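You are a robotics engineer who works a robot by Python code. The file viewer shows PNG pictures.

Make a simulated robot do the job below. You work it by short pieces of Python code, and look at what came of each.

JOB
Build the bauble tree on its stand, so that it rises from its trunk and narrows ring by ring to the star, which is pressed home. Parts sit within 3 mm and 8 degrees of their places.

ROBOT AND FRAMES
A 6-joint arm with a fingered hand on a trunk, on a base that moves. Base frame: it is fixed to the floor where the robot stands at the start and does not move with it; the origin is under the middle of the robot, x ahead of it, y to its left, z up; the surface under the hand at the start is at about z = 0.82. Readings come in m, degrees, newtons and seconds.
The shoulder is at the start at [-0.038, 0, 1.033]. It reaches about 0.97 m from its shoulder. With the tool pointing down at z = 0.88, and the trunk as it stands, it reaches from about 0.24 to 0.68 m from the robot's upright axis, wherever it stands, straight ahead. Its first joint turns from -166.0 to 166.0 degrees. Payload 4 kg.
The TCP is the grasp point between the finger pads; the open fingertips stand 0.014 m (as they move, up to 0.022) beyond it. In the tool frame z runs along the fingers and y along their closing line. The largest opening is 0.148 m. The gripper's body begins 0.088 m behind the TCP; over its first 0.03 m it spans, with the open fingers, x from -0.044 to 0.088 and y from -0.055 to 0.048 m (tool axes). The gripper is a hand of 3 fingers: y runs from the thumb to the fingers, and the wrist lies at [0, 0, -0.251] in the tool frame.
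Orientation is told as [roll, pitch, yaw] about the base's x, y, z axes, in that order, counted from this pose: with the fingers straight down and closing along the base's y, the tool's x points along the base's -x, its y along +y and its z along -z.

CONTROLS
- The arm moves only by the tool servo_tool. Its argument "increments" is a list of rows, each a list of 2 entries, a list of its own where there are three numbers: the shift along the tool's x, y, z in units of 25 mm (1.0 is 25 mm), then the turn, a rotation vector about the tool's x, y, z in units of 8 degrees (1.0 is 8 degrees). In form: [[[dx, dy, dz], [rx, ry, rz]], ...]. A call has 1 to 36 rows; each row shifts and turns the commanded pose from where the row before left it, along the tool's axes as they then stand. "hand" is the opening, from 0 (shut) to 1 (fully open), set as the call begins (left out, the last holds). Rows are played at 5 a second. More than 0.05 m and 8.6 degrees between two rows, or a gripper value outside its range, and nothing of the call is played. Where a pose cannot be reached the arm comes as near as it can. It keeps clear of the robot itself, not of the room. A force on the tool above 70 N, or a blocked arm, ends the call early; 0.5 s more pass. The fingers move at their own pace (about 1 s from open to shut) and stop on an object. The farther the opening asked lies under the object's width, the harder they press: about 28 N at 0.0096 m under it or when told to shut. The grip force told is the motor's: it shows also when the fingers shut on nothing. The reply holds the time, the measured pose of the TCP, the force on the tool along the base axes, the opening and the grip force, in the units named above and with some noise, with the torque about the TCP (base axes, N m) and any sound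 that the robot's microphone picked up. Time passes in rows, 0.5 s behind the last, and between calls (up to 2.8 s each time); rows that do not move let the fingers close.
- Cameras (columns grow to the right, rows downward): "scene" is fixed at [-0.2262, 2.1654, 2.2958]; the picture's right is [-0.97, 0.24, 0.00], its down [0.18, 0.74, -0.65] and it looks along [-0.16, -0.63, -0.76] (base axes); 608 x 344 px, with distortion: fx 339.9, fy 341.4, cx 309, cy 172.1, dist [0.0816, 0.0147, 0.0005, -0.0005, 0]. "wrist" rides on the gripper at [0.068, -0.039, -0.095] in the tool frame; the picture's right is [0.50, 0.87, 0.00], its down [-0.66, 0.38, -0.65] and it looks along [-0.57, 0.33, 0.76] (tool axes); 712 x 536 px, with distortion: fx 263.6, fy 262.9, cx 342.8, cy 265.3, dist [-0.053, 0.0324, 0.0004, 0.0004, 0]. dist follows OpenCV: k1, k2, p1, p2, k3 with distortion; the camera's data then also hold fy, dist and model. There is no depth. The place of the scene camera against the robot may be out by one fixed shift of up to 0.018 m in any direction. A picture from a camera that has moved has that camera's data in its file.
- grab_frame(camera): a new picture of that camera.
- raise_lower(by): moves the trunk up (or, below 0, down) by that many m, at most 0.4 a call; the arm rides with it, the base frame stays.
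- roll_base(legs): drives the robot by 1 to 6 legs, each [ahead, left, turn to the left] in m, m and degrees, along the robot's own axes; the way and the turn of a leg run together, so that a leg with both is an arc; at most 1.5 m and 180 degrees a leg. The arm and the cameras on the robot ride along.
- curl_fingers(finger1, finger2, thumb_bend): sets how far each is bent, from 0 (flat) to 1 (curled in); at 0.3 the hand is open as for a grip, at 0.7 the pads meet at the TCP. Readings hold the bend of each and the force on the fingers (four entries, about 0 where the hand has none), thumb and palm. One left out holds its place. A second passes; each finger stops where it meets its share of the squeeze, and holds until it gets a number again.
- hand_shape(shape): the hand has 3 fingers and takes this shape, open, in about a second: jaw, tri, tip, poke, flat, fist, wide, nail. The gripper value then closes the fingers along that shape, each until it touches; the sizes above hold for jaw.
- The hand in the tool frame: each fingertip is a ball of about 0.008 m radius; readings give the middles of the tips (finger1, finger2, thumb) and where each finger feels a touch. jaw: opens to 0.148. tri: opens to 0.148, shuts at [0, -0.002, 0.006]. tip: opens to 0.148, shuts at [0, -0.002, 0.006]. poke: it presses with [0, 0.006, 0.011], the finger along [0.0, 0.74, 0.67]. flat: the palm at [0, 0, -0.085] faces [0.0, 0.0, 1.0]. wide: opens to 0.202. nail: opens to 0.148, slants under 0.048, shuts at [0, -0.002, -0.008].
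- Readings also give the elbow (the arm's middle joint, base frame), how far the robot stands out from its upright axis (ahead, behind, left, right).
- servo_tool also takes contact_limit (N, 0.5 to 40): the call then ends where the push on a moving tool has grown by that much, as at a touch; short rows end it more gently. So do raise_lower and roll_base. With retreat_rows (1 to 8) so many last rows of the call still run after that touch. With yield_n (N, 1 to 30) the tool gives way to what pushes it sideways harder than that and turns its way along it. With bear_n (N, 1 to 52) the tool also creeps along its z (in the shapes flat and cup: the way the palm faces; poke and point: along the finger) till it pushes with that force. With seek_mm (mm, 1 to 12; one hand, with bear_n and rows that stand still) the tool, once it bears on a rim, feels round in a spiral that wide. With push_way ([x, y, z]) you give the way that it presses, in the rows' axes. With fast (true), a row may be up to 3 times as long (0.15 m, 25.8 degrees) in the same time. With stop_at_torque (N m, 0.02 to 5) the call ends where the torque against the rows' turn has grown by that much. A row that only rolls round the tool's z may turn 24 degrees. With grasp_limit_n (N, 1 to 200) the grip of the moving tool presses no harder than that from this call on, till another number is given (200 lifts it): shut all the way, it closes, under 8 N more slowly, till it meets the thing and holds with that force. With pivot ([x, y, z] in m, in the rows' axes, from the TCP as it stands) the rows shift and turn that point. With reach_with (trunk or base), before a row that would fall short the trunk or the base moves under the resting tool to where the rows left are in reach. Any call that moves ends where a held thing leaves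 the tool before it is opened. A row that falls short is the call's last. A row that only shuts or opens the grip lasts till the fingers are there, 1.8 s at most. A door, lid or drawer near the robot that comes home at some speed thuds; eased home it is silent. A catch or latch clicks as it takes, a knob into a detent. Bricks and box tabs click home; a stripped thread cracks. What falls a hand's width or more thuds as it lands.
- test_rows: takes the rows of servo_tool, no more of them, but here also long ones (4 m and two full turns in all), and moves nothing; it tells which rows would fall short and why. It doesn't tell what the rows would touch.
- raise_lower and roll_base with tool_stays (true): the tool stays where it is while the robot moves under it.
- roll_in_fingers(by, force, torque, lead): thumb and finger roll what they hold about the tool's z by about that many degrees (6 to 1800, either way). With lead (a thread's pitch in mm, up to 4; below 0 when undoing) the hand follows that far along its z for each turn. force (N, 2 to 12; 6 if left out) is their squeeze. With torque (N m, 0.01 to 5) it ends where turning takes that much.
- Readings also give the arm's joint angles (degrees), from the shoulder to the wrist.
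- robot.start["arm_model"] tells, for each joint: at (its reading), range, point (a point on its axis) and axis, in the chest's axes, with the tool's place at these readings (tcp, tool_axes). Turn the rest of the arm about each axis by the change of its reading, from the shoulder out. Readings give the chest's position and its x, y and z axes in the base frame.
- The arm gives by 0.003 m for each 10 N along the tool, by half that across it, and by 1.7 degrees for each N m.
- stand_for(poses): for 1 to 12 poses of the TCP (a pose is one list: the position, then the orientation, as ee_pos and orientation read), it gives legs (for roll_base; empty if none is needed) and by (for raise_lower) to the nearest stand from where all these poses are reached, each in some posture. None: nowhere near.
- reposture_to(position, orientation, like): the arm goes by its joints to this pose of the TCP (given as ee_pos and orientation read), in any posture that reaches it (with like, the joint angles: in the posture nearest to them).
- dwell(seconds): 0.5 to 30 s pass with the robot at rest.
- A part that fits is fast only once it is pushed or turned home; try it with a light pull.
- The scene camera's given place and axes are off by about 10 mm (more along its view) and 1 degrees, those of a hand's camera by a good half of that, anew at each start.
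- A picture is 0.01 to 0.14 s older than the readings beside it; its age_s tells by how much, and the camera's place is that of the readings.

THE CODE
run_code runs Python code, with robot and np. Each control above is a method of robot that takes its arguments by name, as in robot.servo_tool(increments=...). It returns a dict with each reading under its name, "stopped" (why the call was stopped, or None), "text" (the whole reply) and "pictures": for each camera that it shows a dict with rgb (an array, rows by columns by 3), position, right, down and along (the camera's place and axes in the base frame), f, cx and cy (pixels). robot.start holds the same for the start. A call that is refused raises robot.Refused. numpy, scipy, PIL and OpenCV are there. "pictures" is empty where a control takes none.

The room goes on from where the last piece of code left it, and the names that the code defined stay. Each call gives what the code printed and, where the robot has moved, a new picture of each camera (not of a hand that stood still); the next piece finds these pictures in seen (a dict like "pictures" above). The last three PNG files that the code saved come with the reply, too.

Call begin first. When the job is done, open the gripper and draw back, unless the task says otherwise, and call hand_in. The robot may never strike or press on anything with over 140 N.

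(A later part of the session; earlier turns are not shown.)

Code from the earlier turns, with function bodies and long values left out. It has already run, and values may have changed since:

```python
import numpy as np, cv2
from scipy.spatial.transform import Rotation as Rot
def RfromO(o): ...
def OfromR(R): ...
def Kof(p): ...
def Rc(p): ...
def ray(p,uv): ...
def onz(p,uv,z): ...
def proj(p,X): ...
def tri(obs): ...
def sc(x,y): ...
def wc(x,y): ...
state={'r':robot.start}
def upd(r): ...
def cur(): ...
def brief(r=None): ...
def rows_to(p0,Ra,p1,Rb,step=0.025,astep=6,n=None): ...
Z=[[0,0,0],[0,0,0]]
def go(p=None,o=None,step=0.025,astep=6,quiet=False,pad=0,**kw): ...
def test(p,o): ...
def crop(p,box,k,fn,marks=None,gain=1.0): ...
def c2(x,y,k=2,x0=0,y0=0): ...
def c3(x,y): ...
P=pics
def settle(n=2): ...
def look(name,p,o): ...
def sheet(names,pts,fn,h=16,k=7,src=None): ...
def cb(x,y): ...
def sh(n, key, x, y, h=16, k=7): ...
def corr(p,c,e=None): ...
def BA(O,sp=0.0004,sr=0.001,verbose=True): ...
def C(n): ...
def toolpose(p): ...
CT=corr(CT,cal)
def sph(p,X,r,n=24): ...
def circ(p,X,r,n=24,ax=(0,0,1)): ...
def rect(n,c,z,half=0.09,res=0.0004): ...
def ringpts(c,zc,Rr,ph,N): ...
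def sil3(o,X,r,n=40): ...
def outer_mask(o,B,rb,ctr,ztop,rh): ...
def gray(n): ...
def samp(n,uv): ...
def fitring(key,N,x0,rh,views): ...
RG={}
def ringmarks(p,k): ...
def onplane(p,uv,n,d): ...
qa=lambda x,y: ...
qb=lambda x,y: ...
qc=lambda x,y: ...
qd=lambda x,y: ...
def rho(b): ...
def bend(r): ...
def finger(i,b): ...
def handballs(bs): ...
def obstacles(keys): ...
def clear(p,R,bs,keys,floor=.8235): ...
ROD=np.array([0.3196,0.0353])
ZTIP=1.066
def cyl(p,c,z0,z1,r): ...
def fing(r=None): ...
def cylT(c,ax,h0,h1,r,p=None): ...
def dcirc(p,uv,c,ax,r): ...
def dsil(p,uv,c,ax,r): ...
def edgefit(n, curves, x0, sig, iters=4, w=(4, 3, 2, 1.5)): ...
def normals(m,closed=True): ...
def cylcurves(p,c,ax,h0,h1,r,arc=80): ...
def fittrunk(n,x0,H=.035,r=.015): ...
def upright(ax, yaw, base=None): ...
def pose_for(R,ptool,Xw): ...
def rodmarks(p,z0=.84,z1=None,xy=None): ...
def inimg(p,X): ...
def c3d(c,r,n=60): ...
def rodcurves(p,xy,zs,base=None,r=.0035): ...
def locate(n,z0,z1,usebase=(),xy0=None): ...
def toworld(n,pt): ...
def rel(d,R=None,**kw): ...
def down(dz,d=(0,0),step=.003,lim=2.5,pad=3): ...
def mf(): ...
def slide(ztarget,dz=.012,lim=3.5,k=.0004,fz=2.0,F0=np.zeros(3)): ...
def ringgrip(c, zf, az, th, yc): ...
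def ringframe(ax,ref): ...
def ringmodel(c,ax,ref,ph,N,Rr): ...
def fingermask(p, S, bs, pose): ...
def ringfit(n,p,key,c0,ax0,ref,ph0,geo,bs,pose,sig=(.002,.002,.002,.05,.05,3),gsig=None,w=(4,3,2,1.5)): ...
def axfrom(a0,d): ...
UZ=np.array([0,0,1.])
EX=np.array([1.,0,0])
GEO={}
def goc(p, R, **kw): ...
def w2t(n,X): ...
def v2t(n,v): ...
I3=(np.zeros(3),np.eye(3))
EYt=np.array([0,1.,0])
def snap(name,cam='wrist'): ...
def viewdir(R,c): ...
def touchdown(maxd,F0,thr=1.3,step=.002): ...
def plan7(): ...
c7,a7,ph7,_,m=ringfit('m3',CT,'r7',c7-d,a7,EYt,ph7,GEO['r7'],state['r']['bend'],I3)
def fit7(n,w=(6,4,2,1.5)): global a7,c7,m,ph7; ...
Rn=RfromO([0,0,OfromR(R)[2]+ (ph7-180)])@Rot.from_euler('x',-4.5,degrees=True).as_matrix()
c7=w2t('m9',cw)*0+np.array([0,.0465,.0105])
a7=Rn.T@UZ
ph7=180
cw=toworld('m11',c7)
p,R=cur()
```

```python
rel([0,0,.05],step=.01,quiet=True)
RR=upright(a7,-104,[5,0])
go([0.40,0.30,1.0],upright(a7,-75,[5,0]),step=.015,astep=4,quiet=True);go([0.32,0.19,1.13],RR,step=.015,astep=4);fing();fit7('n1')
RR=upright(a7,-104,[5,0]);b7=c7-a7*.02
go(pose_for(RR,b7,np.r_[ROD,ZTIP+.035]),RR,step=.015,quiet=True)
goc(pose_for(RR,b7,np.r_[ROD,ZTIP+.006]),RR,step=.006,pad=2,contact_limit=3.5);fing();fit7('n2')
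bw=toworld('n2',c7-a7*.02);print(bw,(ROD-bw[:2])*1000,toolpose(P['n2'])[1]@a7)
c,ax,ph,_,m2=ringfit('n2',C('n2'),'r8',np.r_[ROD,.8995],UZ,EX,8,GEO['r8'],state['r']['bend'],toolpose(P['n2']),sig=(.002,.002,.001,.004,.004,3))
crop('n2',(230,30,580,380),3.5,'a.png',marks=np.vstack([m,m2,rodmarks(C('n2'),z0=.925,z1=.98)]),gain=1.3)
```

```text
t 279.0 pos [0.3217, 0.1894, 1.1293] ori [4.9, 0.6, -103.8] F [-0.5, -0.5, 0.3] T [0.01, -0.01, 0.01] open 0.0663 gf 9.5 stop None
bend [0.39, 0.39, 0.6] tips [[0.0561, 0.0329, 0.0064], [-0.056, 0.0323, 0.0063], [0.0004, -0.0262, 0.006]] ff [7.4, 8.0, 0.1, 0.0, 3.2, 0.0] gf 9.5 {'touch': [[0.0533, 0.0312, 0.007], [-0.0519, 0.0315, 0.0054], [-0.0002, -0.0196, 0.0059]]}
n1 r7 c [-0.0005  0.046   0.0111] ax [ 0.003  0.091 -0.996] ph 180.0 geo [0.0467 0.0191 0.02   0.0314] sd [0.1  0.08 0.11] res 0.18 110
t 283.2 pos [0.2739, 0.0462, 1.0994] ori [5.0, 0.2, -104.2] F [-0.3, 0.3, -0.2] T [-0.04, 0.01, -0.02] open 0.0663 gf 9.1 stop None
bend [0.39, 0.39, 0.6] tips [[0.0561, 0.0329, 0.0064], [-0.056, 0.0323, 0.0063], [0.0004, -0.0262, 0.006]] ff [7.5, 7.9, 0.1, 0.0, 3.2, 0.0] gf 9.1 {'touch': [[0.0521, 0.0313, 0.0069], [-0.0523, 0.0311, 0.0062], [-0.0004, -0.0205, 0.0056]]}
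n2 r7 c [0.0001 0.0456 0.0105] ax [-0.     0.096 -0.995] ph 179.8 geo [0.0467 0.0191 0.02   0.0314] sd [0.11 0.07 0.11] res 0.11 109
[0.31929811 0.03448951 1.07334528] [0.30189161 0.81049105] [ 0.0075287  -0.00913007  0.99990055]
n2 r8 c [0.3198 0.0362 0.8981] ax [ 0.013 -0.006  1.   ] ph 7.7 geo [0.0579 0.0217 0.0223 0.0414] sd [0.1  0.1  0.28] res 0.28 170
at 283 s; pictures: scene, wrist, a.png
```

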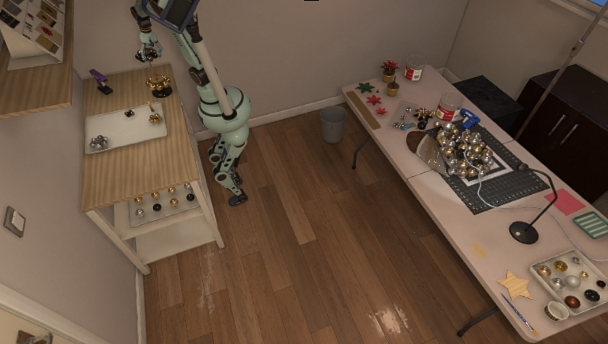

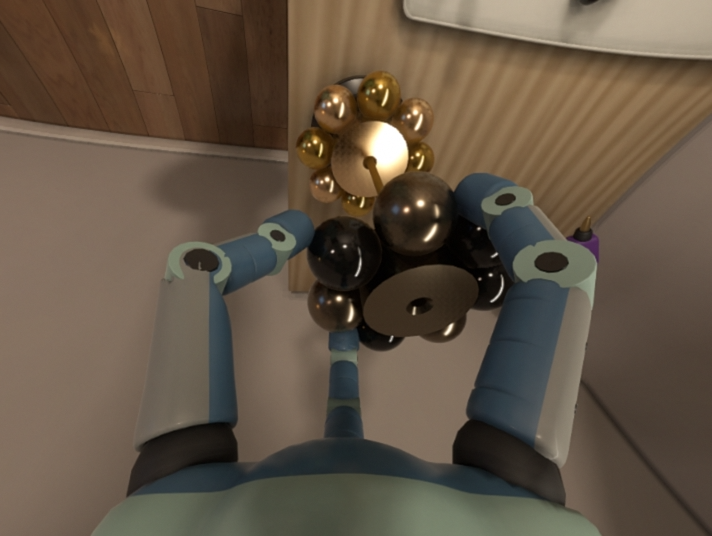

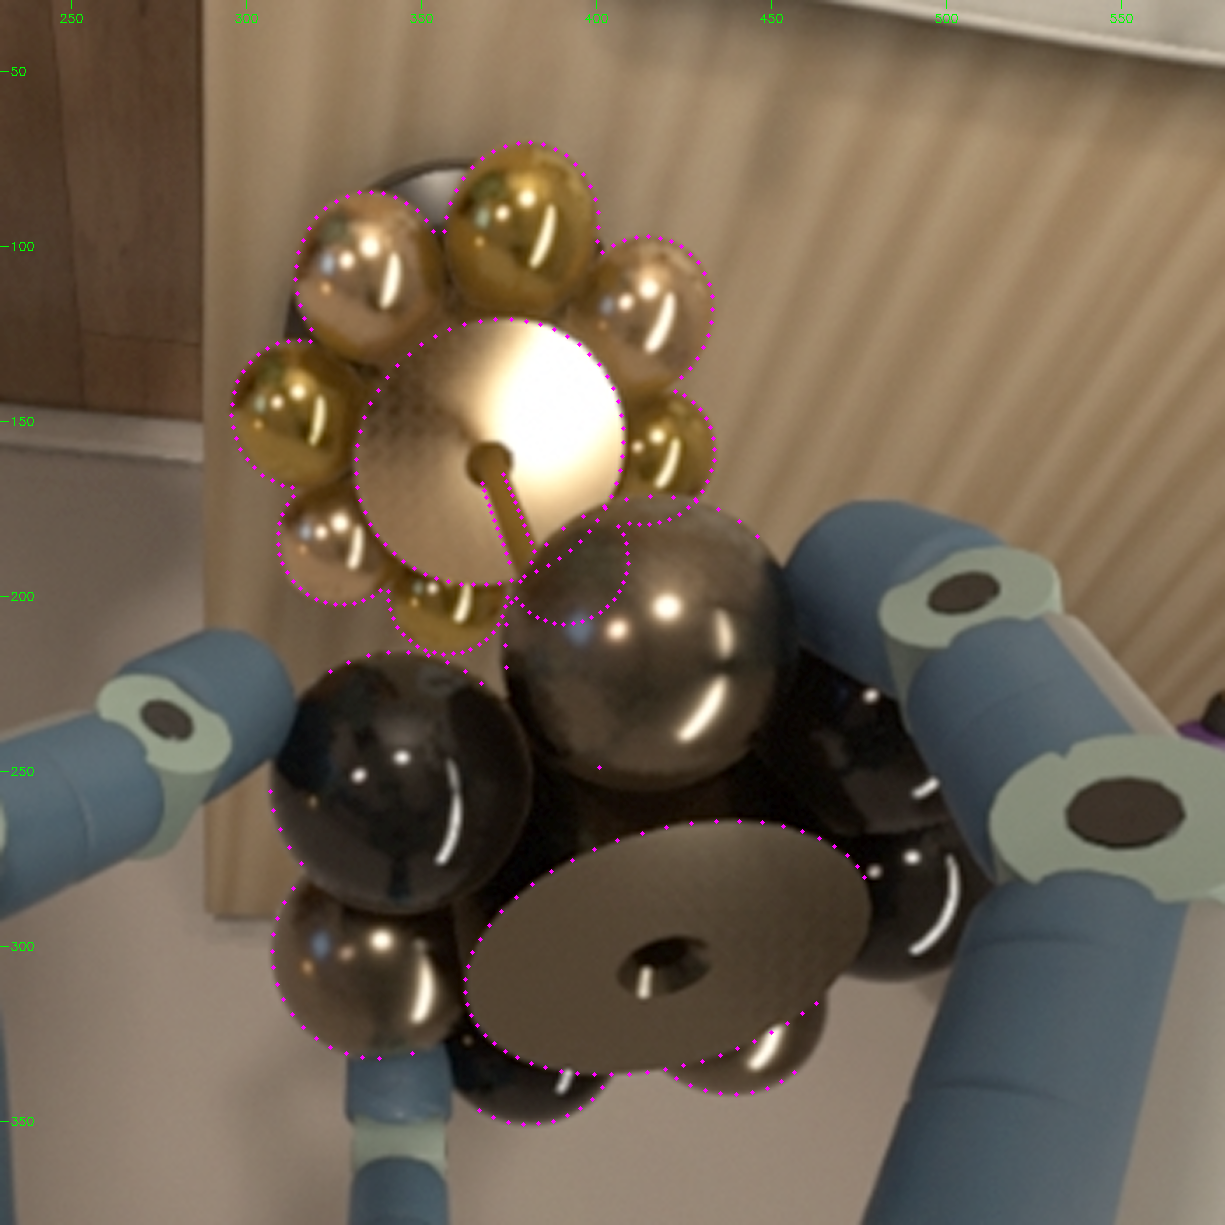

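```python
F7=np.array([0,0,-.55])
r=down(.016,(.0004,.0009),step=.002,lim=3.2)
ok=not r['stopped']
if ok: ok=slide(1.04,dz=.011,F0=F7,lim=3.2)
fit7('n3');print(toworld('n3',c7-a7*.02),toolpose(P['n3'])[1]@a7)
if ok:
    p,R=cur();R2=R@Rot.from_euler('x',-1.0,degrees=True).as_matrix();go(p+R@c7-R2@c7,R2,pad=3,quiet=True)
    ok=slide(.99,dz=.013,F0=F7,lim=3.2)
if ok: ok=slide(.954,dz=.009,F0=F7,lim=3.2)
if ok: print('touch',touchdown(.012,F7,thr=1.0))
fing();fit7('n4');print(toworld('n4',c7-a7*.02),toolpose(P['n4'])[1]@a7)
```

```text
z [0.2735, 0.0467, 1.0833] [5.0, 0.1, -104.2] F [-0.8, 0.4, -0.4] mean [0.27, 0.01, -0.59] stop None ff [7.4, 7.9, 0.0, 0.1, 3.2, 0.0]
z [0.2745, 0.0469, 1.0714] [5.0, 0.1, -104.2] F [0.0, 0.3, -0.3] mean [-0.25, 0.1, -0.55] stop None ff [7.5, 7.9, 0.0, 0.0, 3.2, 0.0]
z [0.2747, 0.0485, 1.061] [5.0, 0.1, -104.2] F [0.2, 1.2, -0.4] mean [-0.43, 0.1, -0.7] stop None ff [7.7, 8.0, 0.1, 0.0, 3.2, 0.1]
z [0.2746, 0.0469, 1.05] [5.0, 0.1, -104.2] F [0.9, -0.1, -0.2] mean [-0.2, 0.2, -0.26] stop None ff [7.6, 8.0, 0.1, 0.1, 3.3, 0.0]
z [0.2755, 0.049, 1.0414] [5.0, 0.1, -104.2] F [0.1, 0.6, 0.4] mean [0.21, 0.03, -0.37] stop None ff [7.2, 7.5, 0.1, 0.1, 1.5, 0.0]
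z [0.2753, 0.0481, 1.0399] [5.0, 0.1, -104.2] F [0.1, -0.1, -1.7] mean [-0.06, 0.17, -0.45] stop None ff [7.3, 7.6, 0.1, 0.0, 1.6, 0.0]
n3 r7 c [-0.0002  0.0451  0.0109] ax [-0.002  0.103 -0.995] ph 179.7 geo [0.0467 0.0191 0.02   0.0314] sd [0.16 0.1  0.16] res 0.2 109
[0.31861269 0.03574131 1.01257071] [ 0.01299742 -0.01115939  0.99981557]
z [0.2751, 0.0476, 1.0252] [5.9, 0.2, -104.3] F [-0.4, 0.9, 0.2] mean [-0.13, -0.01, -0.17] stop None ff [7.2, 7.5, 0.0, 0.0, 1.7, 0.0]
z [0.2751, 0.0485, 1.0126] [5.9, 0.2, -104.3] F [0.0, 0.8, 0.4] mean [0.17, 0.35, -1.0] stop None ff [7.1, 7.6, 0.0, 0.1, 1.7, 0.0]
z [0.2752, 0.0472, 0.9997] [5.9, 0.2, -104.3] F [-0.8, -0.2, -0.2] mean [0.09, -0.22, -0.85] stop None ff [7.2, 7.5, 0.0, 0.0, 1.6, 0.1]
z [0.2744, 0.0481, 0.9894] [5.9, 0.2, -104.3] F [0.6, 0.0, -0.3] mean [-0.1, 0.02, -0.44] stop None ff [7.2, 7.5, 0.0, 0.0, 1.8, 0.0]
z [0.2756, 0.0476, 0.9802] [5.9, 0.2, -104.3] F [0.3, -0.3, -0.5] mean [0.2, 0.06, -0.31] stop None ff [7.2, 7.5, 0.1, 0.1, 1.8, 0.0]
z [0.2752, 0.0467, 0.9713] [6.0, 0.2, -104.3] F [0.0, 0.4, -1.3] mean [-0.09, 0.39, -0.67] stop None ff [7.2, 7.5, 0.1, 0.0, 1.8, 0.0]
z [0.2758, 0.048, 0.9632] [5.9, 0.2, -104.3] F [0.0, -0.5, -0.6] mean [-0.22, 0.12, -0.73] stop None ff [7.2, 7.5, 0.0, 0.0, 1.8, 0.1]
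z [0.2758, 0.0484, 0.9524] [5.9, 0.2, -104.3] F [0.5, -0.3, -0.7] mean [-0.5, -0.12, -0.25] stop None ff [7.2, 7.6, 0.0, 0.0, 1.9, 0.0]
z [0.2765, 0.0481, 0.951] [6.0, 0.2, -104.3] F [0.1, -0.4, -0.9] mean [0.04, 0.03, -0.63] stop None ff [7.2, 7.5, 0.1, 0.1, 1.8, 0.1]
z [0.2753, 0.0477, 0.9482] [6.0, 0.2, -104.3] F [-0.3, -0.6, -0.7] mean [-0.03, 0.01, -0.4] stop None ff [7.2, 7.6, 0.1, 0.0, 1.6, 0.1]
z [0.2752, 0.0476, 0.9478] [6.1, 0.2, -104.3] F [-0.1, 0.2, 2.7] mean [-0.26, 0.09, 2.51] stop None ff [7.5, 7.7, 0.0, 0.1, 1.8, 0.0]
touch True
bend [0.39, 0.39, 0.59] tips [[0.0563, 0.0317, 0.0054], [-0.056, 0.0323, 0.0063], [0.0004, -0.027, 0.0065]] ff [7.5, 7.7, 0.0, 0.1, 1.8, 0.0] gf 8.4 {'touch': [[0.0522, 0.0309, 0.0066], [-0.0521, 0.0308, 0.007], [-0.0002, -0.0211, 0.0057]]}
n4 r7 c [0.0006 0.0442 0.0101] ax [-0.01   0.116 -0.993] ph 180.6 geo [0.0467 0.0191 0.02   0.0314] sd [0.15 0.12 0.15] res 0.35 104
[0.32131212 0.0377462  0.9245002 ] [ 0.00578417 -0.01549833  0.99993363]
at 309 s; pictures: scene, wrist
```

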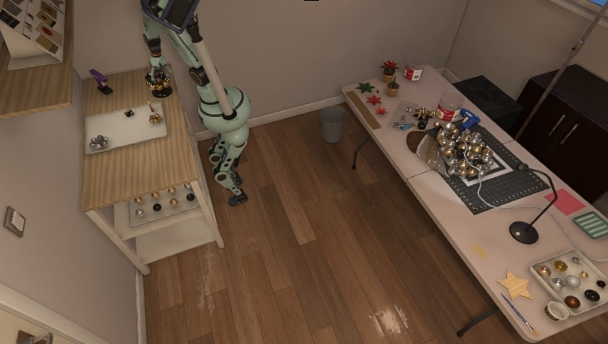

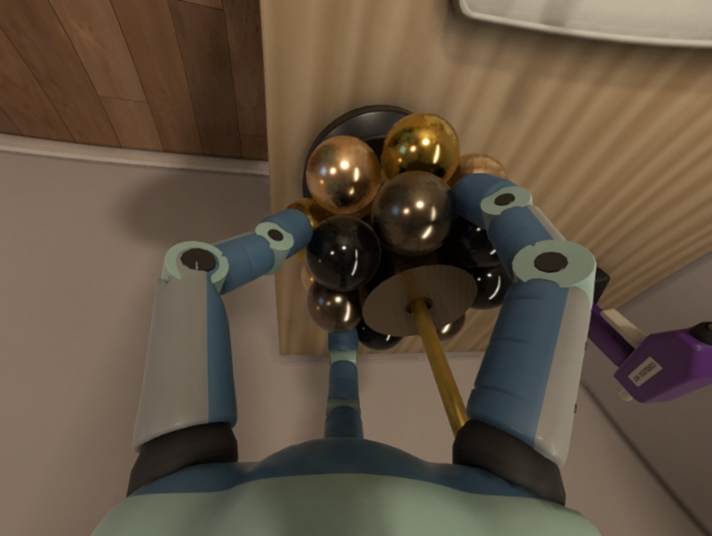

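```python
def openfully(b1,b3):
    for i in range(4):
        r=upd(robot.curl_fingers(finger1=b1,finger2=b1,thumb_bend=b3))
        if max(r['bend'][:2])<b1+.015 and r['bend'][2]<b3+.02 and max(r['finger forces'])<.4: break
    fing();print(mf())
openfully(.25,.52)
fit7('n5');print(toworld('n5',c7-a7*.02),toolpose(P['n5'])[1]@a7)
p,R=cur();yt=R[:,1].copy();yt[2]=0;yt/=np.linalg.norm(yt)
r=rel(-yt*.005+[0,0,.04],step=.006,contact_limit=4);fing()
if not r['stopped']:
    rel(-yt*.02+[0,0,.12],step=.02,pad=2);snap('n6')
    c,ax,ph,_,m=ringfit('n6',C('n6'),'r7',np.r_[ROD,.942],UZ,EX,166-360/7*3,GEO['r7'],state['r']['bend'],toolpose(P['n6']))
    crop('n6',(230,30,580,380),3.5,'a.png',marks=np.vstack([m,rodmarks(C('n6'),z0=.965)]),gain=1.3)
```

```text
bend [0.25, 0.25, 0.52] tips [[0.0765, 0.0436, 0.0027], [-0.0756, 0.044, 0.0038], [0.0001, -0.0377, 0.005]] ff [0.0, 0.1, 0.0, 0.0, 0.0, 0.0] gf 0.1 {}
[-0.05  0.06  0.07]
n5 r7 c [-0.0004  0.0453  0.0101] ax [-0.     0.109 -0.994] ph 179.8 geo [0.0467 0.0191 0.02   0.0314] sd [0.1  0.09 0.1 ] res 0.24 132
[0.32080336 0.03547068 0.92233155] [ 0.00248124 -0.00510216  0.99992983]
t 313.0 pos [0.2699, 0.0503, 0.9878] ori [6.0, 0.2, -104.3] F [0.8, -0.2, 0.5] T [0.03, 0.0, 0.01] open 0.0958 gf 0.1 stop None
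bend [0.25, 0.25, 0.52] tips [[0.0765, 0.0436, 0.0027], [-0.0756, 0.044, 0.0038], [0.0003, -0.0377, 0.0038]] ff [0.0, 0.1, 0.0, 0.0, 0.0, 0.0] gf 0.1 {}
t 314.8 pos [0.2523, 0.0536, 1.1085] ori [6.0, 0.2, -104.3] F [-0.8, 0.0, -0.5] T [0.02, 0.01, 0.02] open 0.0958 gf 0.1 stop None
n6 r7 c [0.3205 0.0358 0.9408] ax [ 0.001 -0.004  1.   ] ph 11.4 geo [0.0467 0.0191 0.02   0.0314] sd [0.13 0.13 0.27] res 0.19 196
at 315 s; pictures: scene, wrist, a.png
```

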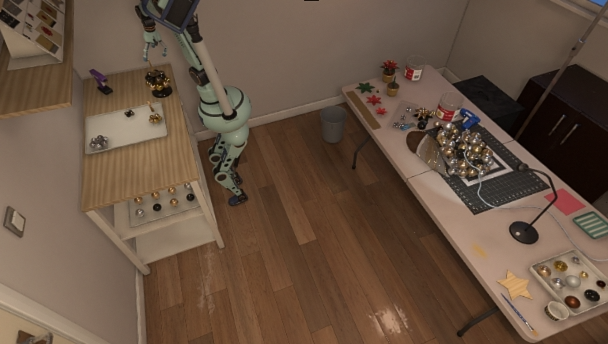

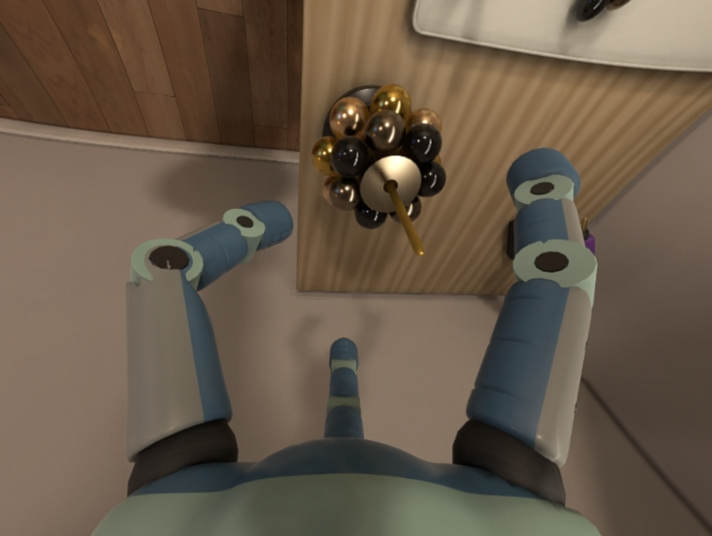

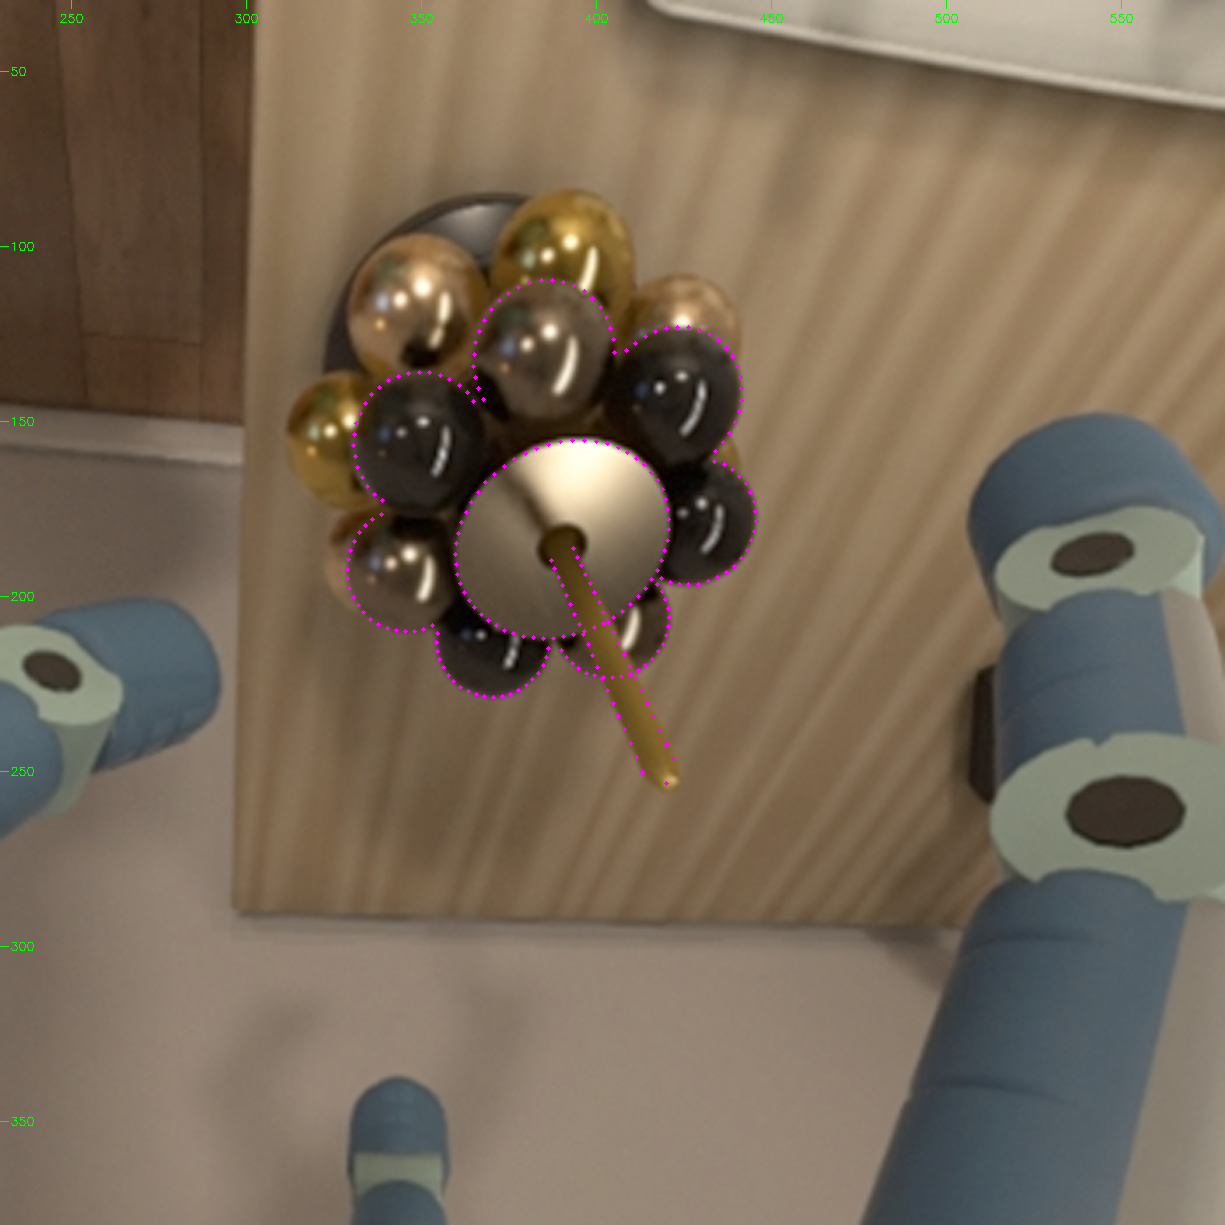

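```python
go([0.30,0.24,1.09],[0,0,-91],step=.025,quiet=True)
go([0.45,0.40,0.98],[0,0,-91],step=.025,quiet=True,hand=.66);fing()
R6=RfromO([0,0,-90.6]);p6=RG['r6'][:3]-R6@np.array([0,0,.007])
look('o1',p6+[0,0,.06],R6);fing()
c,ax,ph,GEO['r6'],m=ringfit('o1',C('o1'),'r6',RG['r6'][:3],UZ,EX,RG['r6'][5],[.0354,.0165,.0172,.022],state['r']['bend'],toolpose(P['o1']),sig=(.002,.002,.0003,.003,.003,3),gsig=(.001,.001,.001,.002),w=(6,4,2,1.5))
crop('o1',(230,80,480,330),5,'a.png',marks=m,gain=1.1)
```

```text
bend [0.44, 0.44, 0.44] tips [[0.0482, 0.0281, 0.0062], [-0.0486, 0.0294, 0.0063], [-0.0004, -0.0574, 0.0051]] ff [0.1, 0.0, 0.1, 0.0, 0.0, 0.1] gf 0.0 {}
o1 [0.646, 0.473, 0.909] [-0.1, -0.1, -90.5] [-2.1, 54.2, 0.0, 55.6, -0.3, 63.2, 10.4]
bend [0.44, 0.44, 0.44] tips [[0.0482, 0.0281, 0.0062], [-0.0486, 0.0286, 0.0061], [-0.0004, -0.0574, 0.0051]] ff [0.1, 0.0, 0.0, 0.0, 0.0, 0.0] gf 0.2 {}
o1 r6 c [0.6447 0.4741 0.8406] ax [-0.011 -0.028  1.   ] ph 28.7 geo [0.035  0.0164 0.0183 0.0218] sd [0.09 0.15 0.3 ] res 0.24 163
at 322 s; pictures: scene, wrist, a.png
```

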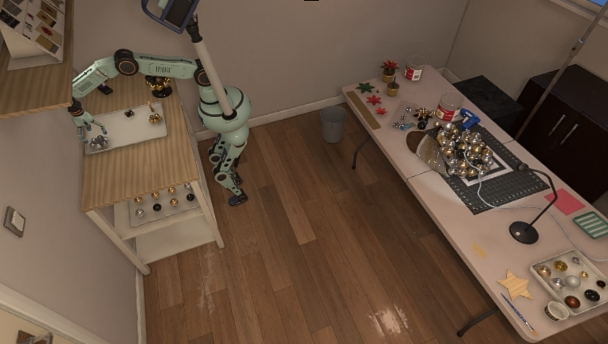

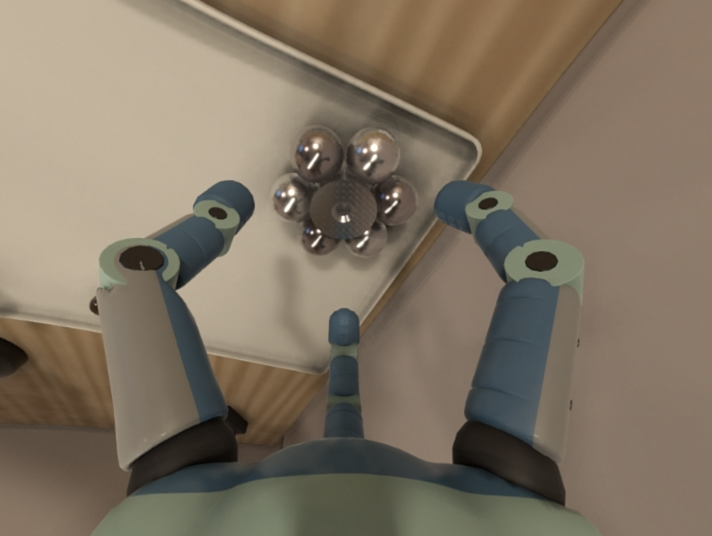

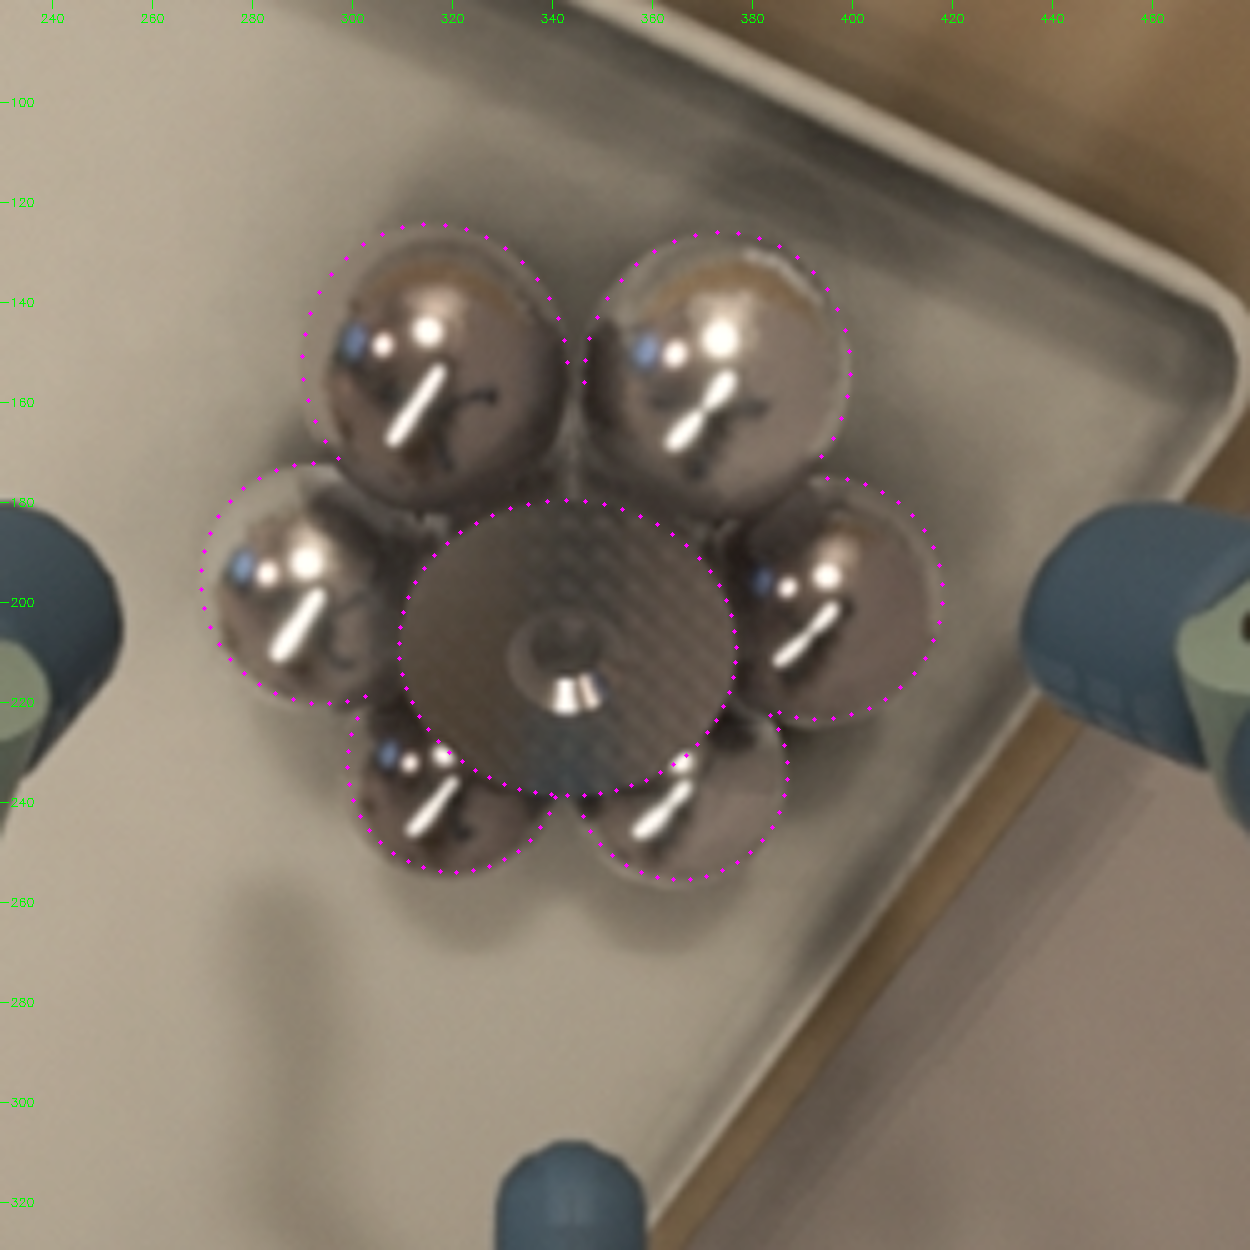

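```python
GEO['r6']=np.array([.0353,.0165,.0174,.0218])
H={}
def fitH(n,w=(6,4,2,1.5),sig=(.002,.002,.002,.04,.04,3)):
    snap(n);H['c'],H['a'],H['ph'],_,H['m']=ringfit(n,CT,H['k'],H['c'],H['a'],EYt,H['ph'],GEO[H['k']],state['r']['bend'],I3,w=w,sig=sig)
RG['r6']=np.r_[c[:2],.841,GEO['r6'][:2],ph];R6=RfromO([0,0,ph+30-60-90]);p6=RG['r6'][:3]-R6@np.array([0,0,.0075])
goc(p6+[0,0,.028],R6,step=.01,contact_limit=4,pad=1)
r=goc(p6+[0,0,.002],R6,step=.004,contact_limit=3.5,pad=3);fing();print(mf());snap('o2')
H.update(k='r6',c=w2t('o2',RG['r6'][:3]),a=v2t('o2',UZ),ph=30.);fitH('o2',sig=(.002,.002,.002,.005,.005,3))
p,R=cur();d=H['c']-np.array([0,0,.0075]);rel(R@d,step=.002,pad=3);H['c']=H['c']-d;fitH('o3',sig=(.002,.002,.002,.005,.005,3));print(mf())
r=upd(robot.servo_tool(increments=[Z]*6,hand=.45,grasp_limit_n=9));fing();print(mf());fitH('o4')
rel([0,0,.015],step=.003,pad=4);fing();print(mf());fitH('o5')
crop('o5',(230,150,480,350),5,'a.png',marks=H['m'],gain=1.1)
```

```text
t 323.4 pos [0.6429, 0.4743, 0.8787] ori [0.0, 0.0, -91.5] F [-0.2, 1.0, 0.5] T [-0.01, -0.02, 0.02] open 0.0972 gf 0.2 stop None
t 325.6 pos [0.6443, 0.4765, 0.8514] ori [-0.1, 0.0, -91.1] F [-0.6, -0.2, 0.4] T [-0.02, -0.03, 0.0] open 0.0972 gf 0.0 stop None
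bend [0.44, 0.44, 0.44] tips [[0.0482, 0.0281, 0.0062], [-0.0486, 0.0286, 0.0061], [-0.0004, -0.0574, 0.0051]] ff [0.0, 0.0, 0.0, 0.0, 0.0, 0.1] gf 0.0 {}
[0.11 0.07 0.16]
o2 r6 c [-0.0002 -0.0005  0.0087] ax [-0.003 -0.006 -1.   ] ph 29.3 geo [0.0353 0.0165 0.0174 0.0218] sd [0.06 0.05 0.1 ] res 0.29 141
t 326.5 pos [0.6442, 0.4749, 0.8513] ori [-0.1, 0.0, -91.1] F [-0.6, -0.3, 0.1] T [-0.02, 0.0, 0.02] open 0.0972 gf 0.0 stop None
o3 r6 c [-0.0001 -0.0006  0.0078] ax [-0.003 -0.007 -1.   ] ph 29.3 geo [0.0353 0.0165 0.0174 0.0218] sd [0.06 0.05 0.1 ] res 0.26 148
[-0.09 -0.1  -0.29]
bend [0.5, 0.5, 0.5] tips [[0.039, 0.0234, 0.0066], [-0.0405, 0.0228, 0.0068], [0.0008, -0.0455, 0.0062]] ff [7.3, 7.0, 0.0, 0.1, 7.6, 0.1] gf 9.1 {'touch': [[0.0362, 0.0198, 0.0058], [-0.0359, 0.0205, 0.0064], [0.0013, -0.041, 0.0064]]}
[-0.1   0.03 -0.06]
o4 r6 c [ 0.0009 -0.0005  0.0073] ax [-0.004 -0.009 -1.   ] ph 30.1 geo [0.0353 0.0165 0.0174 0.0218] sd [0.08 0.05 0.11] res 0.32 121
t 330.2 pos [0.6441, 0.4754, 0.865] ori [-0.1, 0.0, -91.1] F [0.0, 0.6, 0.0] T [0.03, 0.02, 0.0] open 0.0745 gf 8.9 stop None
bend [0.5, 0.5, 0.5] tips [[0.0405, 0.0222, 0.0058], [-0.0386, 0.0234, 0.0059], [0.0008, -0.0455, 0.0062]] ff [7.3, 7.2, 0.0, 0.2, 8.7, 0.1] gf 8.9 {'touch': [[0.0369, 0.0192, 0.0074], [-0.0351, 0.02, 0.0067], [0.0011, -0.0412, 0.0058]]}
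[-0.2  -0.2  -0.09]
o5 r6 c [ 0.0002 -0.0003  0.0081] ax [ 0.005 -0.002 -1.   ] ph 31.0 geo [0.0353 0.0165 0.0174 0.0218] sd [0.09 0.06 0.11] res 0.3 111
at 330 s; pictures: scene, wrist, a.png
```

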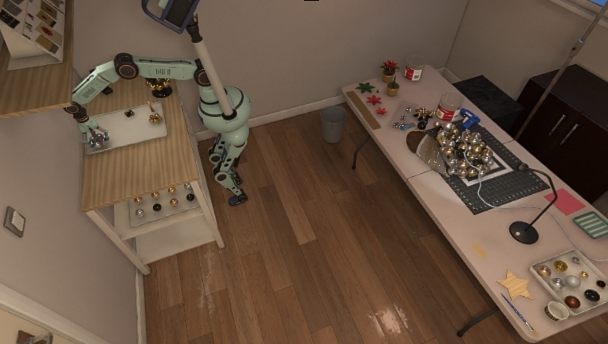

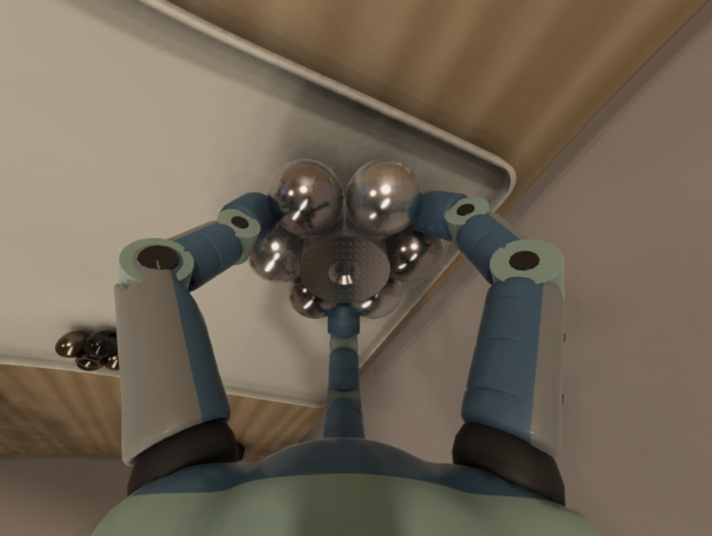

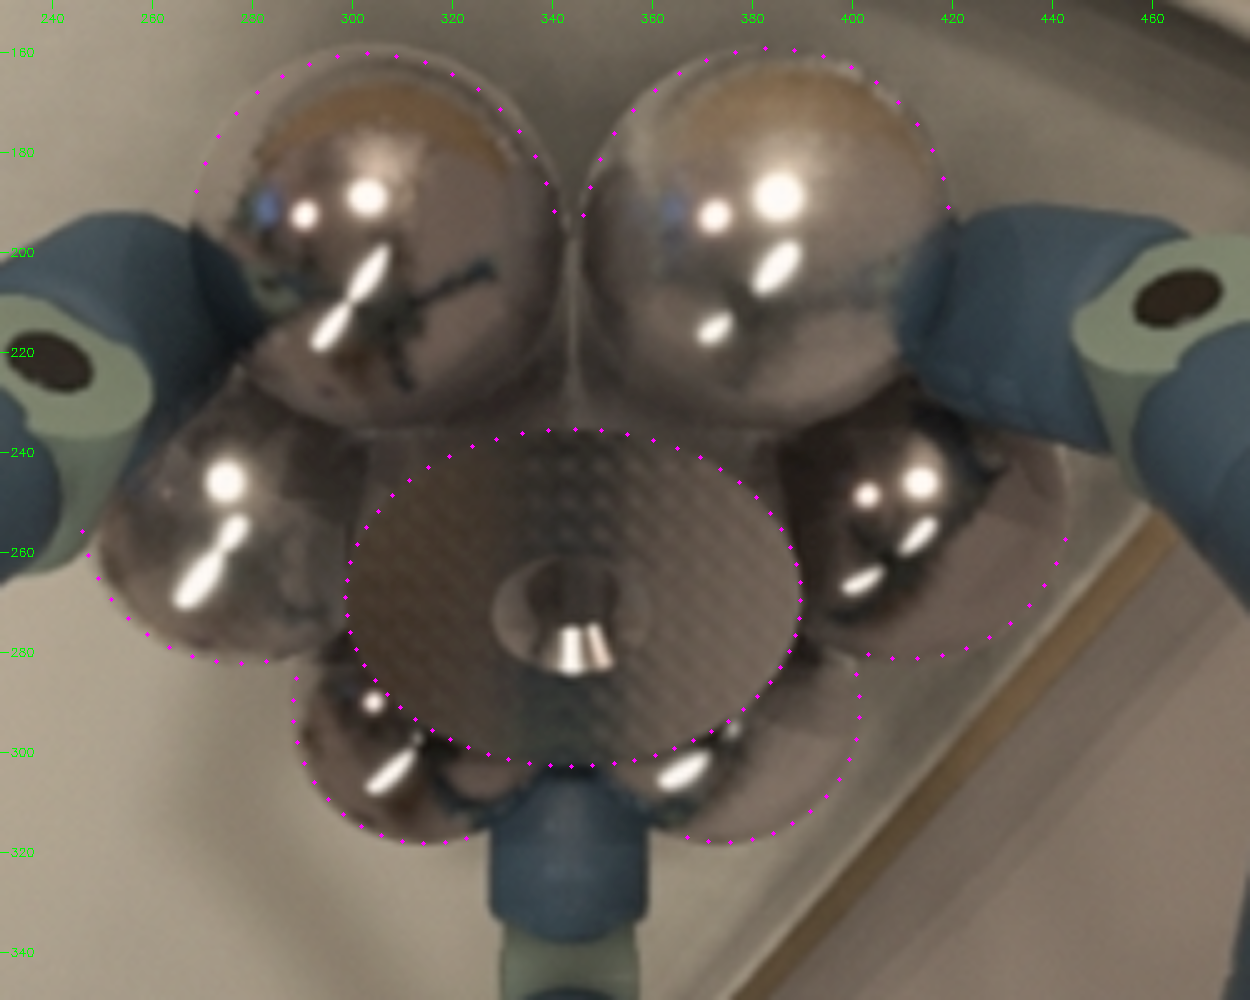

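```python
ROD=np.array([0.3198,0.0355])
def over_rod(tag,yaw=-90,via=(),zlow=.97):
    hh=GEO[H['k']][2];RR=upright(H['a'],yaw,[0,0])
    for v in via: go(v,RR,step=.018,astep=5,quiet=True)
    go([0.325,0.17,1.125],RR,step=.018,astep=5,quiet=True);fitH(tag+'a')
    RR=upright(H['a'],yaw,[0,0]);b=H['c']-H['a']*hh
    go(pose_for(RR,b,np.r_[ROD,ZTIP+.03]),RR,step=.015,quiet=True)
    goc(pose_for(RR,b,np.r_[ROD,ZTIP+.006]),RR,step=.006,pad=3,contact_limit=3.5);fing();fitH(tag+'b')
    xy,tg=locate(tag+'b',zlow,1.02)
    bw=toworld(tag+'b',H['c']-H['a']*hh);print(bw,'to ROD',(ROD-bw[:2])*1000,'to seen',(xy-bw[:2])*1000,toolpose(P[tag+'b'])[1]@H['a'])
    crop(tag+'b',(230,60,480,340),4.5,'a.png',marks=np.vstack([H['m'],rodmarks(C(tag+'b'),z0=zlow,z1=1.03)]),gain=1.2)
    return xy-bw[:2]
rel([0,0,.04],step=.01,quiet=True)
dxy=over_rod('p',via=([0.52,0.40,0.96],[0.40,0.30,1.02]))
```

```text
pa r6 c [ 0.0008 -0.0017  0.0073] ax [ 0.013  0.003 -1.   ] ph 29.7 geo [0.0353 0.0165 0.0174 0.0218] sd [0.07 0.06 0.09] res 0.27 137
t 342.7 pos [0.3221, 0.0361, 1.0955] ori [0.3, 0.5, -90.4] F [0.1, 0.5, -1.5] T [0.02, 0.01, 0.02] open 0.0743 gf 9.2 stop None
bend [0.5, 0.5, 0.5] tips [[0.0396, 0.021, 0.0048], [-0.04, 0.0204, 0.0055], [-0.0001, -0.046, 0.0054]] ff [9.0, 7.5, 0.1, 0.1, 12.0, 0.0] gf 9.2 {'touch': [[0.037, 0.0182, 0.0062], [-0.0375, 0.0183, 0.0075], [0.0012, -0.0422, 0.0076]]}
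pb r6 c [ 0.0005 -0.0018  0.0077] ax [-0.002 -0.001 -1.   ] ph 30.6 geo [0.0353 0.0165 0.0174 0.0218] sd [0.08 0.06 0.1 ] res 0.21 128
pb rod [0.3206 0.0362] d [0.8 0.7] [1.14 1.77] 1.13
[0.32001096 0.03623707 1.07135535] to ROD [-0.21095703 -0.73707161] to seen [ 0.55153395 -0.04156614] [-0.00666148 -0.01183756  0.99987772]
at 343 s; pictures: scene, wrist, a.png
```

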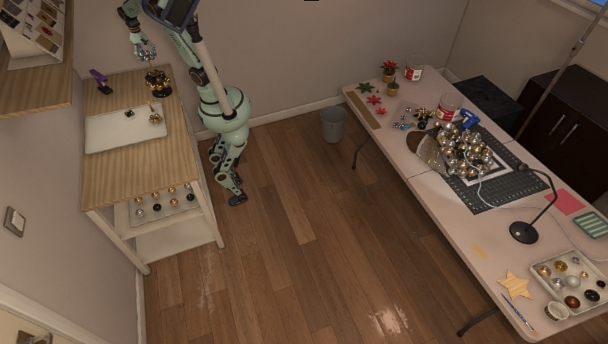

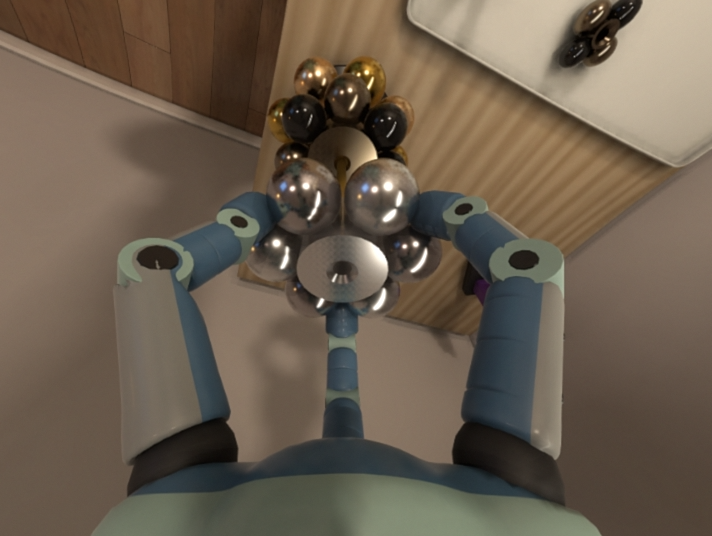

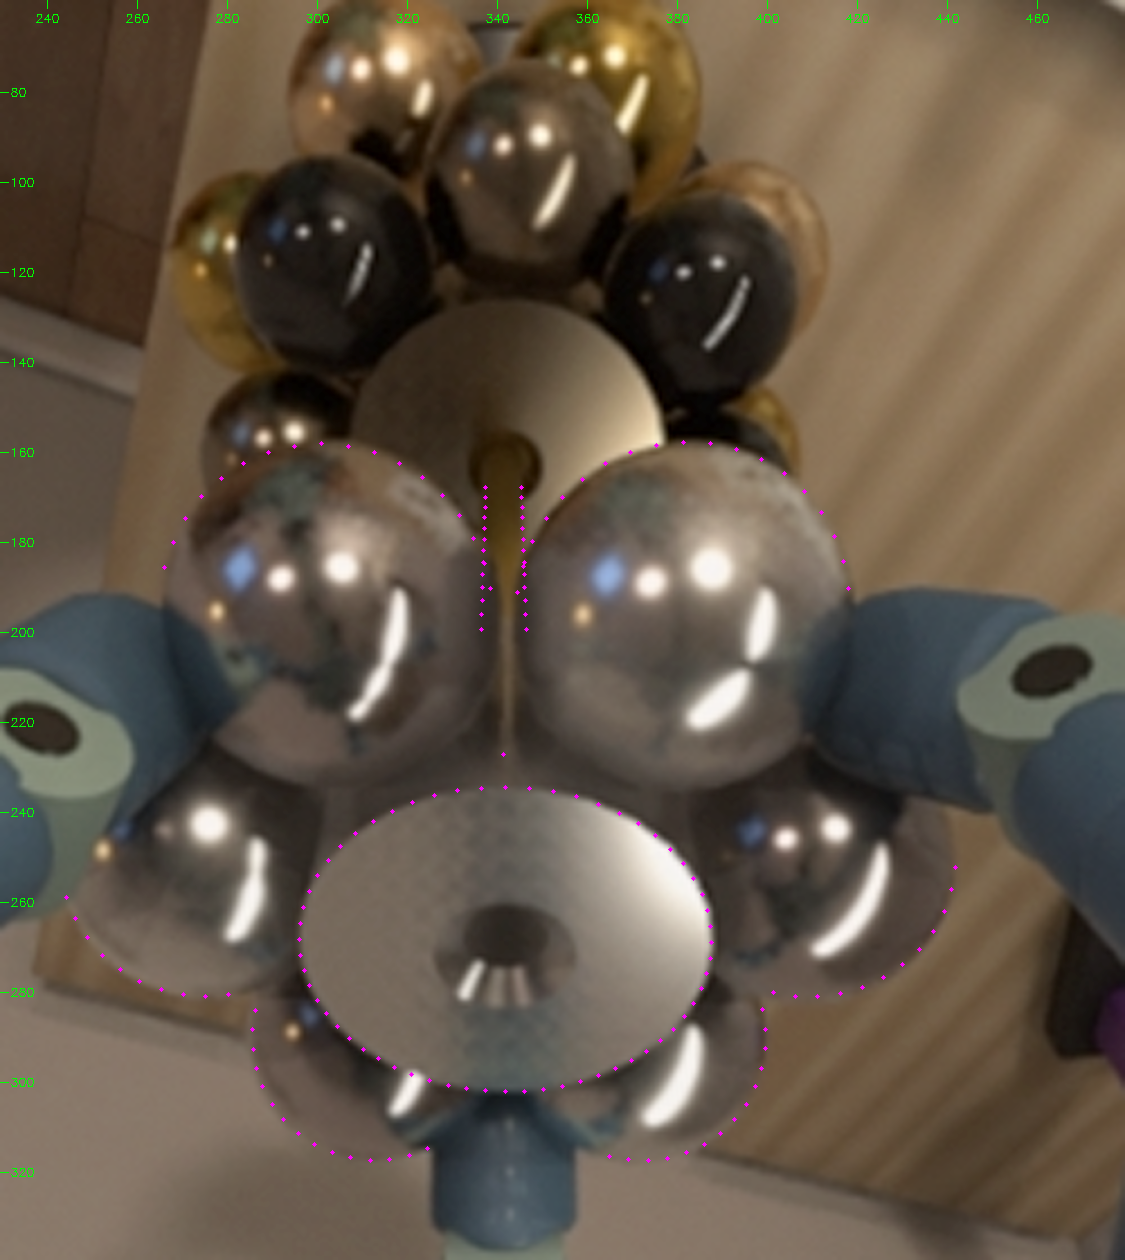

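```python
def thread(dxy,ztop,F0):
    hh=GEO[H['k']][2];zs=ztop+hh+H['c'][2]
    r=down(.015,dxy,step=.002,lim=3.2)
    if r['stopped']:
        settle(4);print('rest',mf())
        if np.linalg.norm(mf()-F0)>1.5: return False
    if not slide(zs+.005,dz=.011,F0=F0,lim=3.2): return False
    return touchdown(.012,F0,thr=1.0)
ok=thread((0,-.0004),.962,np.array([0,0,-.3]));print(ok);fing();fitH('p3');print(toworld('p3',H['c']-H['a']*.0174),toolpose(P['p3'])[1]@H['a'])
```

```text
z [0.3223, 0.0356, 1.081] [0.3, 0.5, -90.4] F [0.4, -0.3, 0.1] mean [-0.1, 0.45, 0.34] stop None ff [9.4, 7.7, 0.0, 0.1, 12.2, 0.0]
z [0.3201, 0.0353, 1.0698] [0.3, 0.4, -90.4] F [-0.2, -0.2, -0.7] mean [0.06, -0.02, -0.35] stop None ff [9.1, 7.8, 0.0, 0.1, 12.2, 0.0]
z [0.3212, 0.0358, 1.0599] [0.3, 0.4, -90.4] F [-0.5, 0.0, -0.7] mean [0.04, 0.36, -0.28] stop None ff [8.9, 8.2, 0.1, 0.0, 12.7, 0.0]
z [0.3202, 0.0357, 1.0479] [0.3, 0.5, -90.4] F [-0.2, 0.7, 0.2] mean [0.36, 0.03, -0.47] stop None ff [8.6, 8.3, 0.0, 0.0, 12.8, 0.0]
z [0.3211, 0.034, 1.0377] [0.3, 0.5, -90.4] F [-0.5, 0.3, -0.6] mean [0.09, -0.28, -0.12] stop None ff [8.8, 8.2, 0.0, 0.0, 12.9, 0.0]
z [0.3214, 0.036, 1.026] [0.3, 0.5, -90.4] F [0.0, -0.1, -0.5] mean [-0.15, 0.05, -0.45] stop None ff [8.7, 8.4, 0.0, 0.1, 13.0, 0.1]
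z [0.3222, 0.0351, 1.0149] [0.3, 0.5, -90.4] F [0.8, -0.3, -0.5] mean [0.04, 0.06, -0.28] stop None ff [8.7, 8.3, 0.1, 0.1, 13.1, 0.0]
z [0.3217, 0.0369, 1.0035] [0.3, 0.5, -90.4] F [-0.5, -0.5, -0.3] mean [-0.07, 0.16, -0.3] stop None ff [8.5, 8.3, 0.1, 0.0, 13.2, 0.0]
z [0.3225, 0.0371, 0.9919] [0.3, 0.4, -90.4] F [-0.3, -0.5, -1.1] mean [-0.09, -0.34, -0.34] stop None ff [8.6, 8.3, 0.0, 0.0, 13.3, 0.1]
z [0.3217, 0.0368, 0.9919] [0.3, 0.4, -90.4] F [-0.2, -0.4, -0.8] mean [-0.16, -0.06, -0.56] stop None ff [8.6, 8.3, 0.0, 0.0, 13.3, 0.0]
z [0.3208, 0.0363, 0.9897] [0.3, 0.4, -90.4] F [0.9, -0.2, 1.9] mean [-0.49, 0.06, 1.76] stop None ff [8.8, 8.8, 0.0, 0.0, 13.9, 0.1]
True
bend [0.5, 0.5, 0.49] tips [[0.0396, 0.021, 0.0048], [-0.0395, 0.0205, 0.0061], [-0.0001, -0.046, 0.0054]] ff [8.8, 8.8, 0.0, 0.0, 13.9, 0.1] gf 8.5 {'touch': [[0.0368, 0.0171, 0.0063], [-0.0377, 0.0182, 0.0073], [0.0001, -0.0438, 0.007]]}
p3 r6 c [ 0.0006 -0.0023  0.0075] ax [ 0.003 -0.002 -1.   ] ph 30.3 geo [0.0353 0.0165 0.0174 0.0218] sd [0.07 0.06 0.09] res 0.24 128
[0.32052584 0.03582183 0.96380402] [-0.00696708 -0.00710444  0.99997411]
at 359 s; pictures: scene, wrist
```

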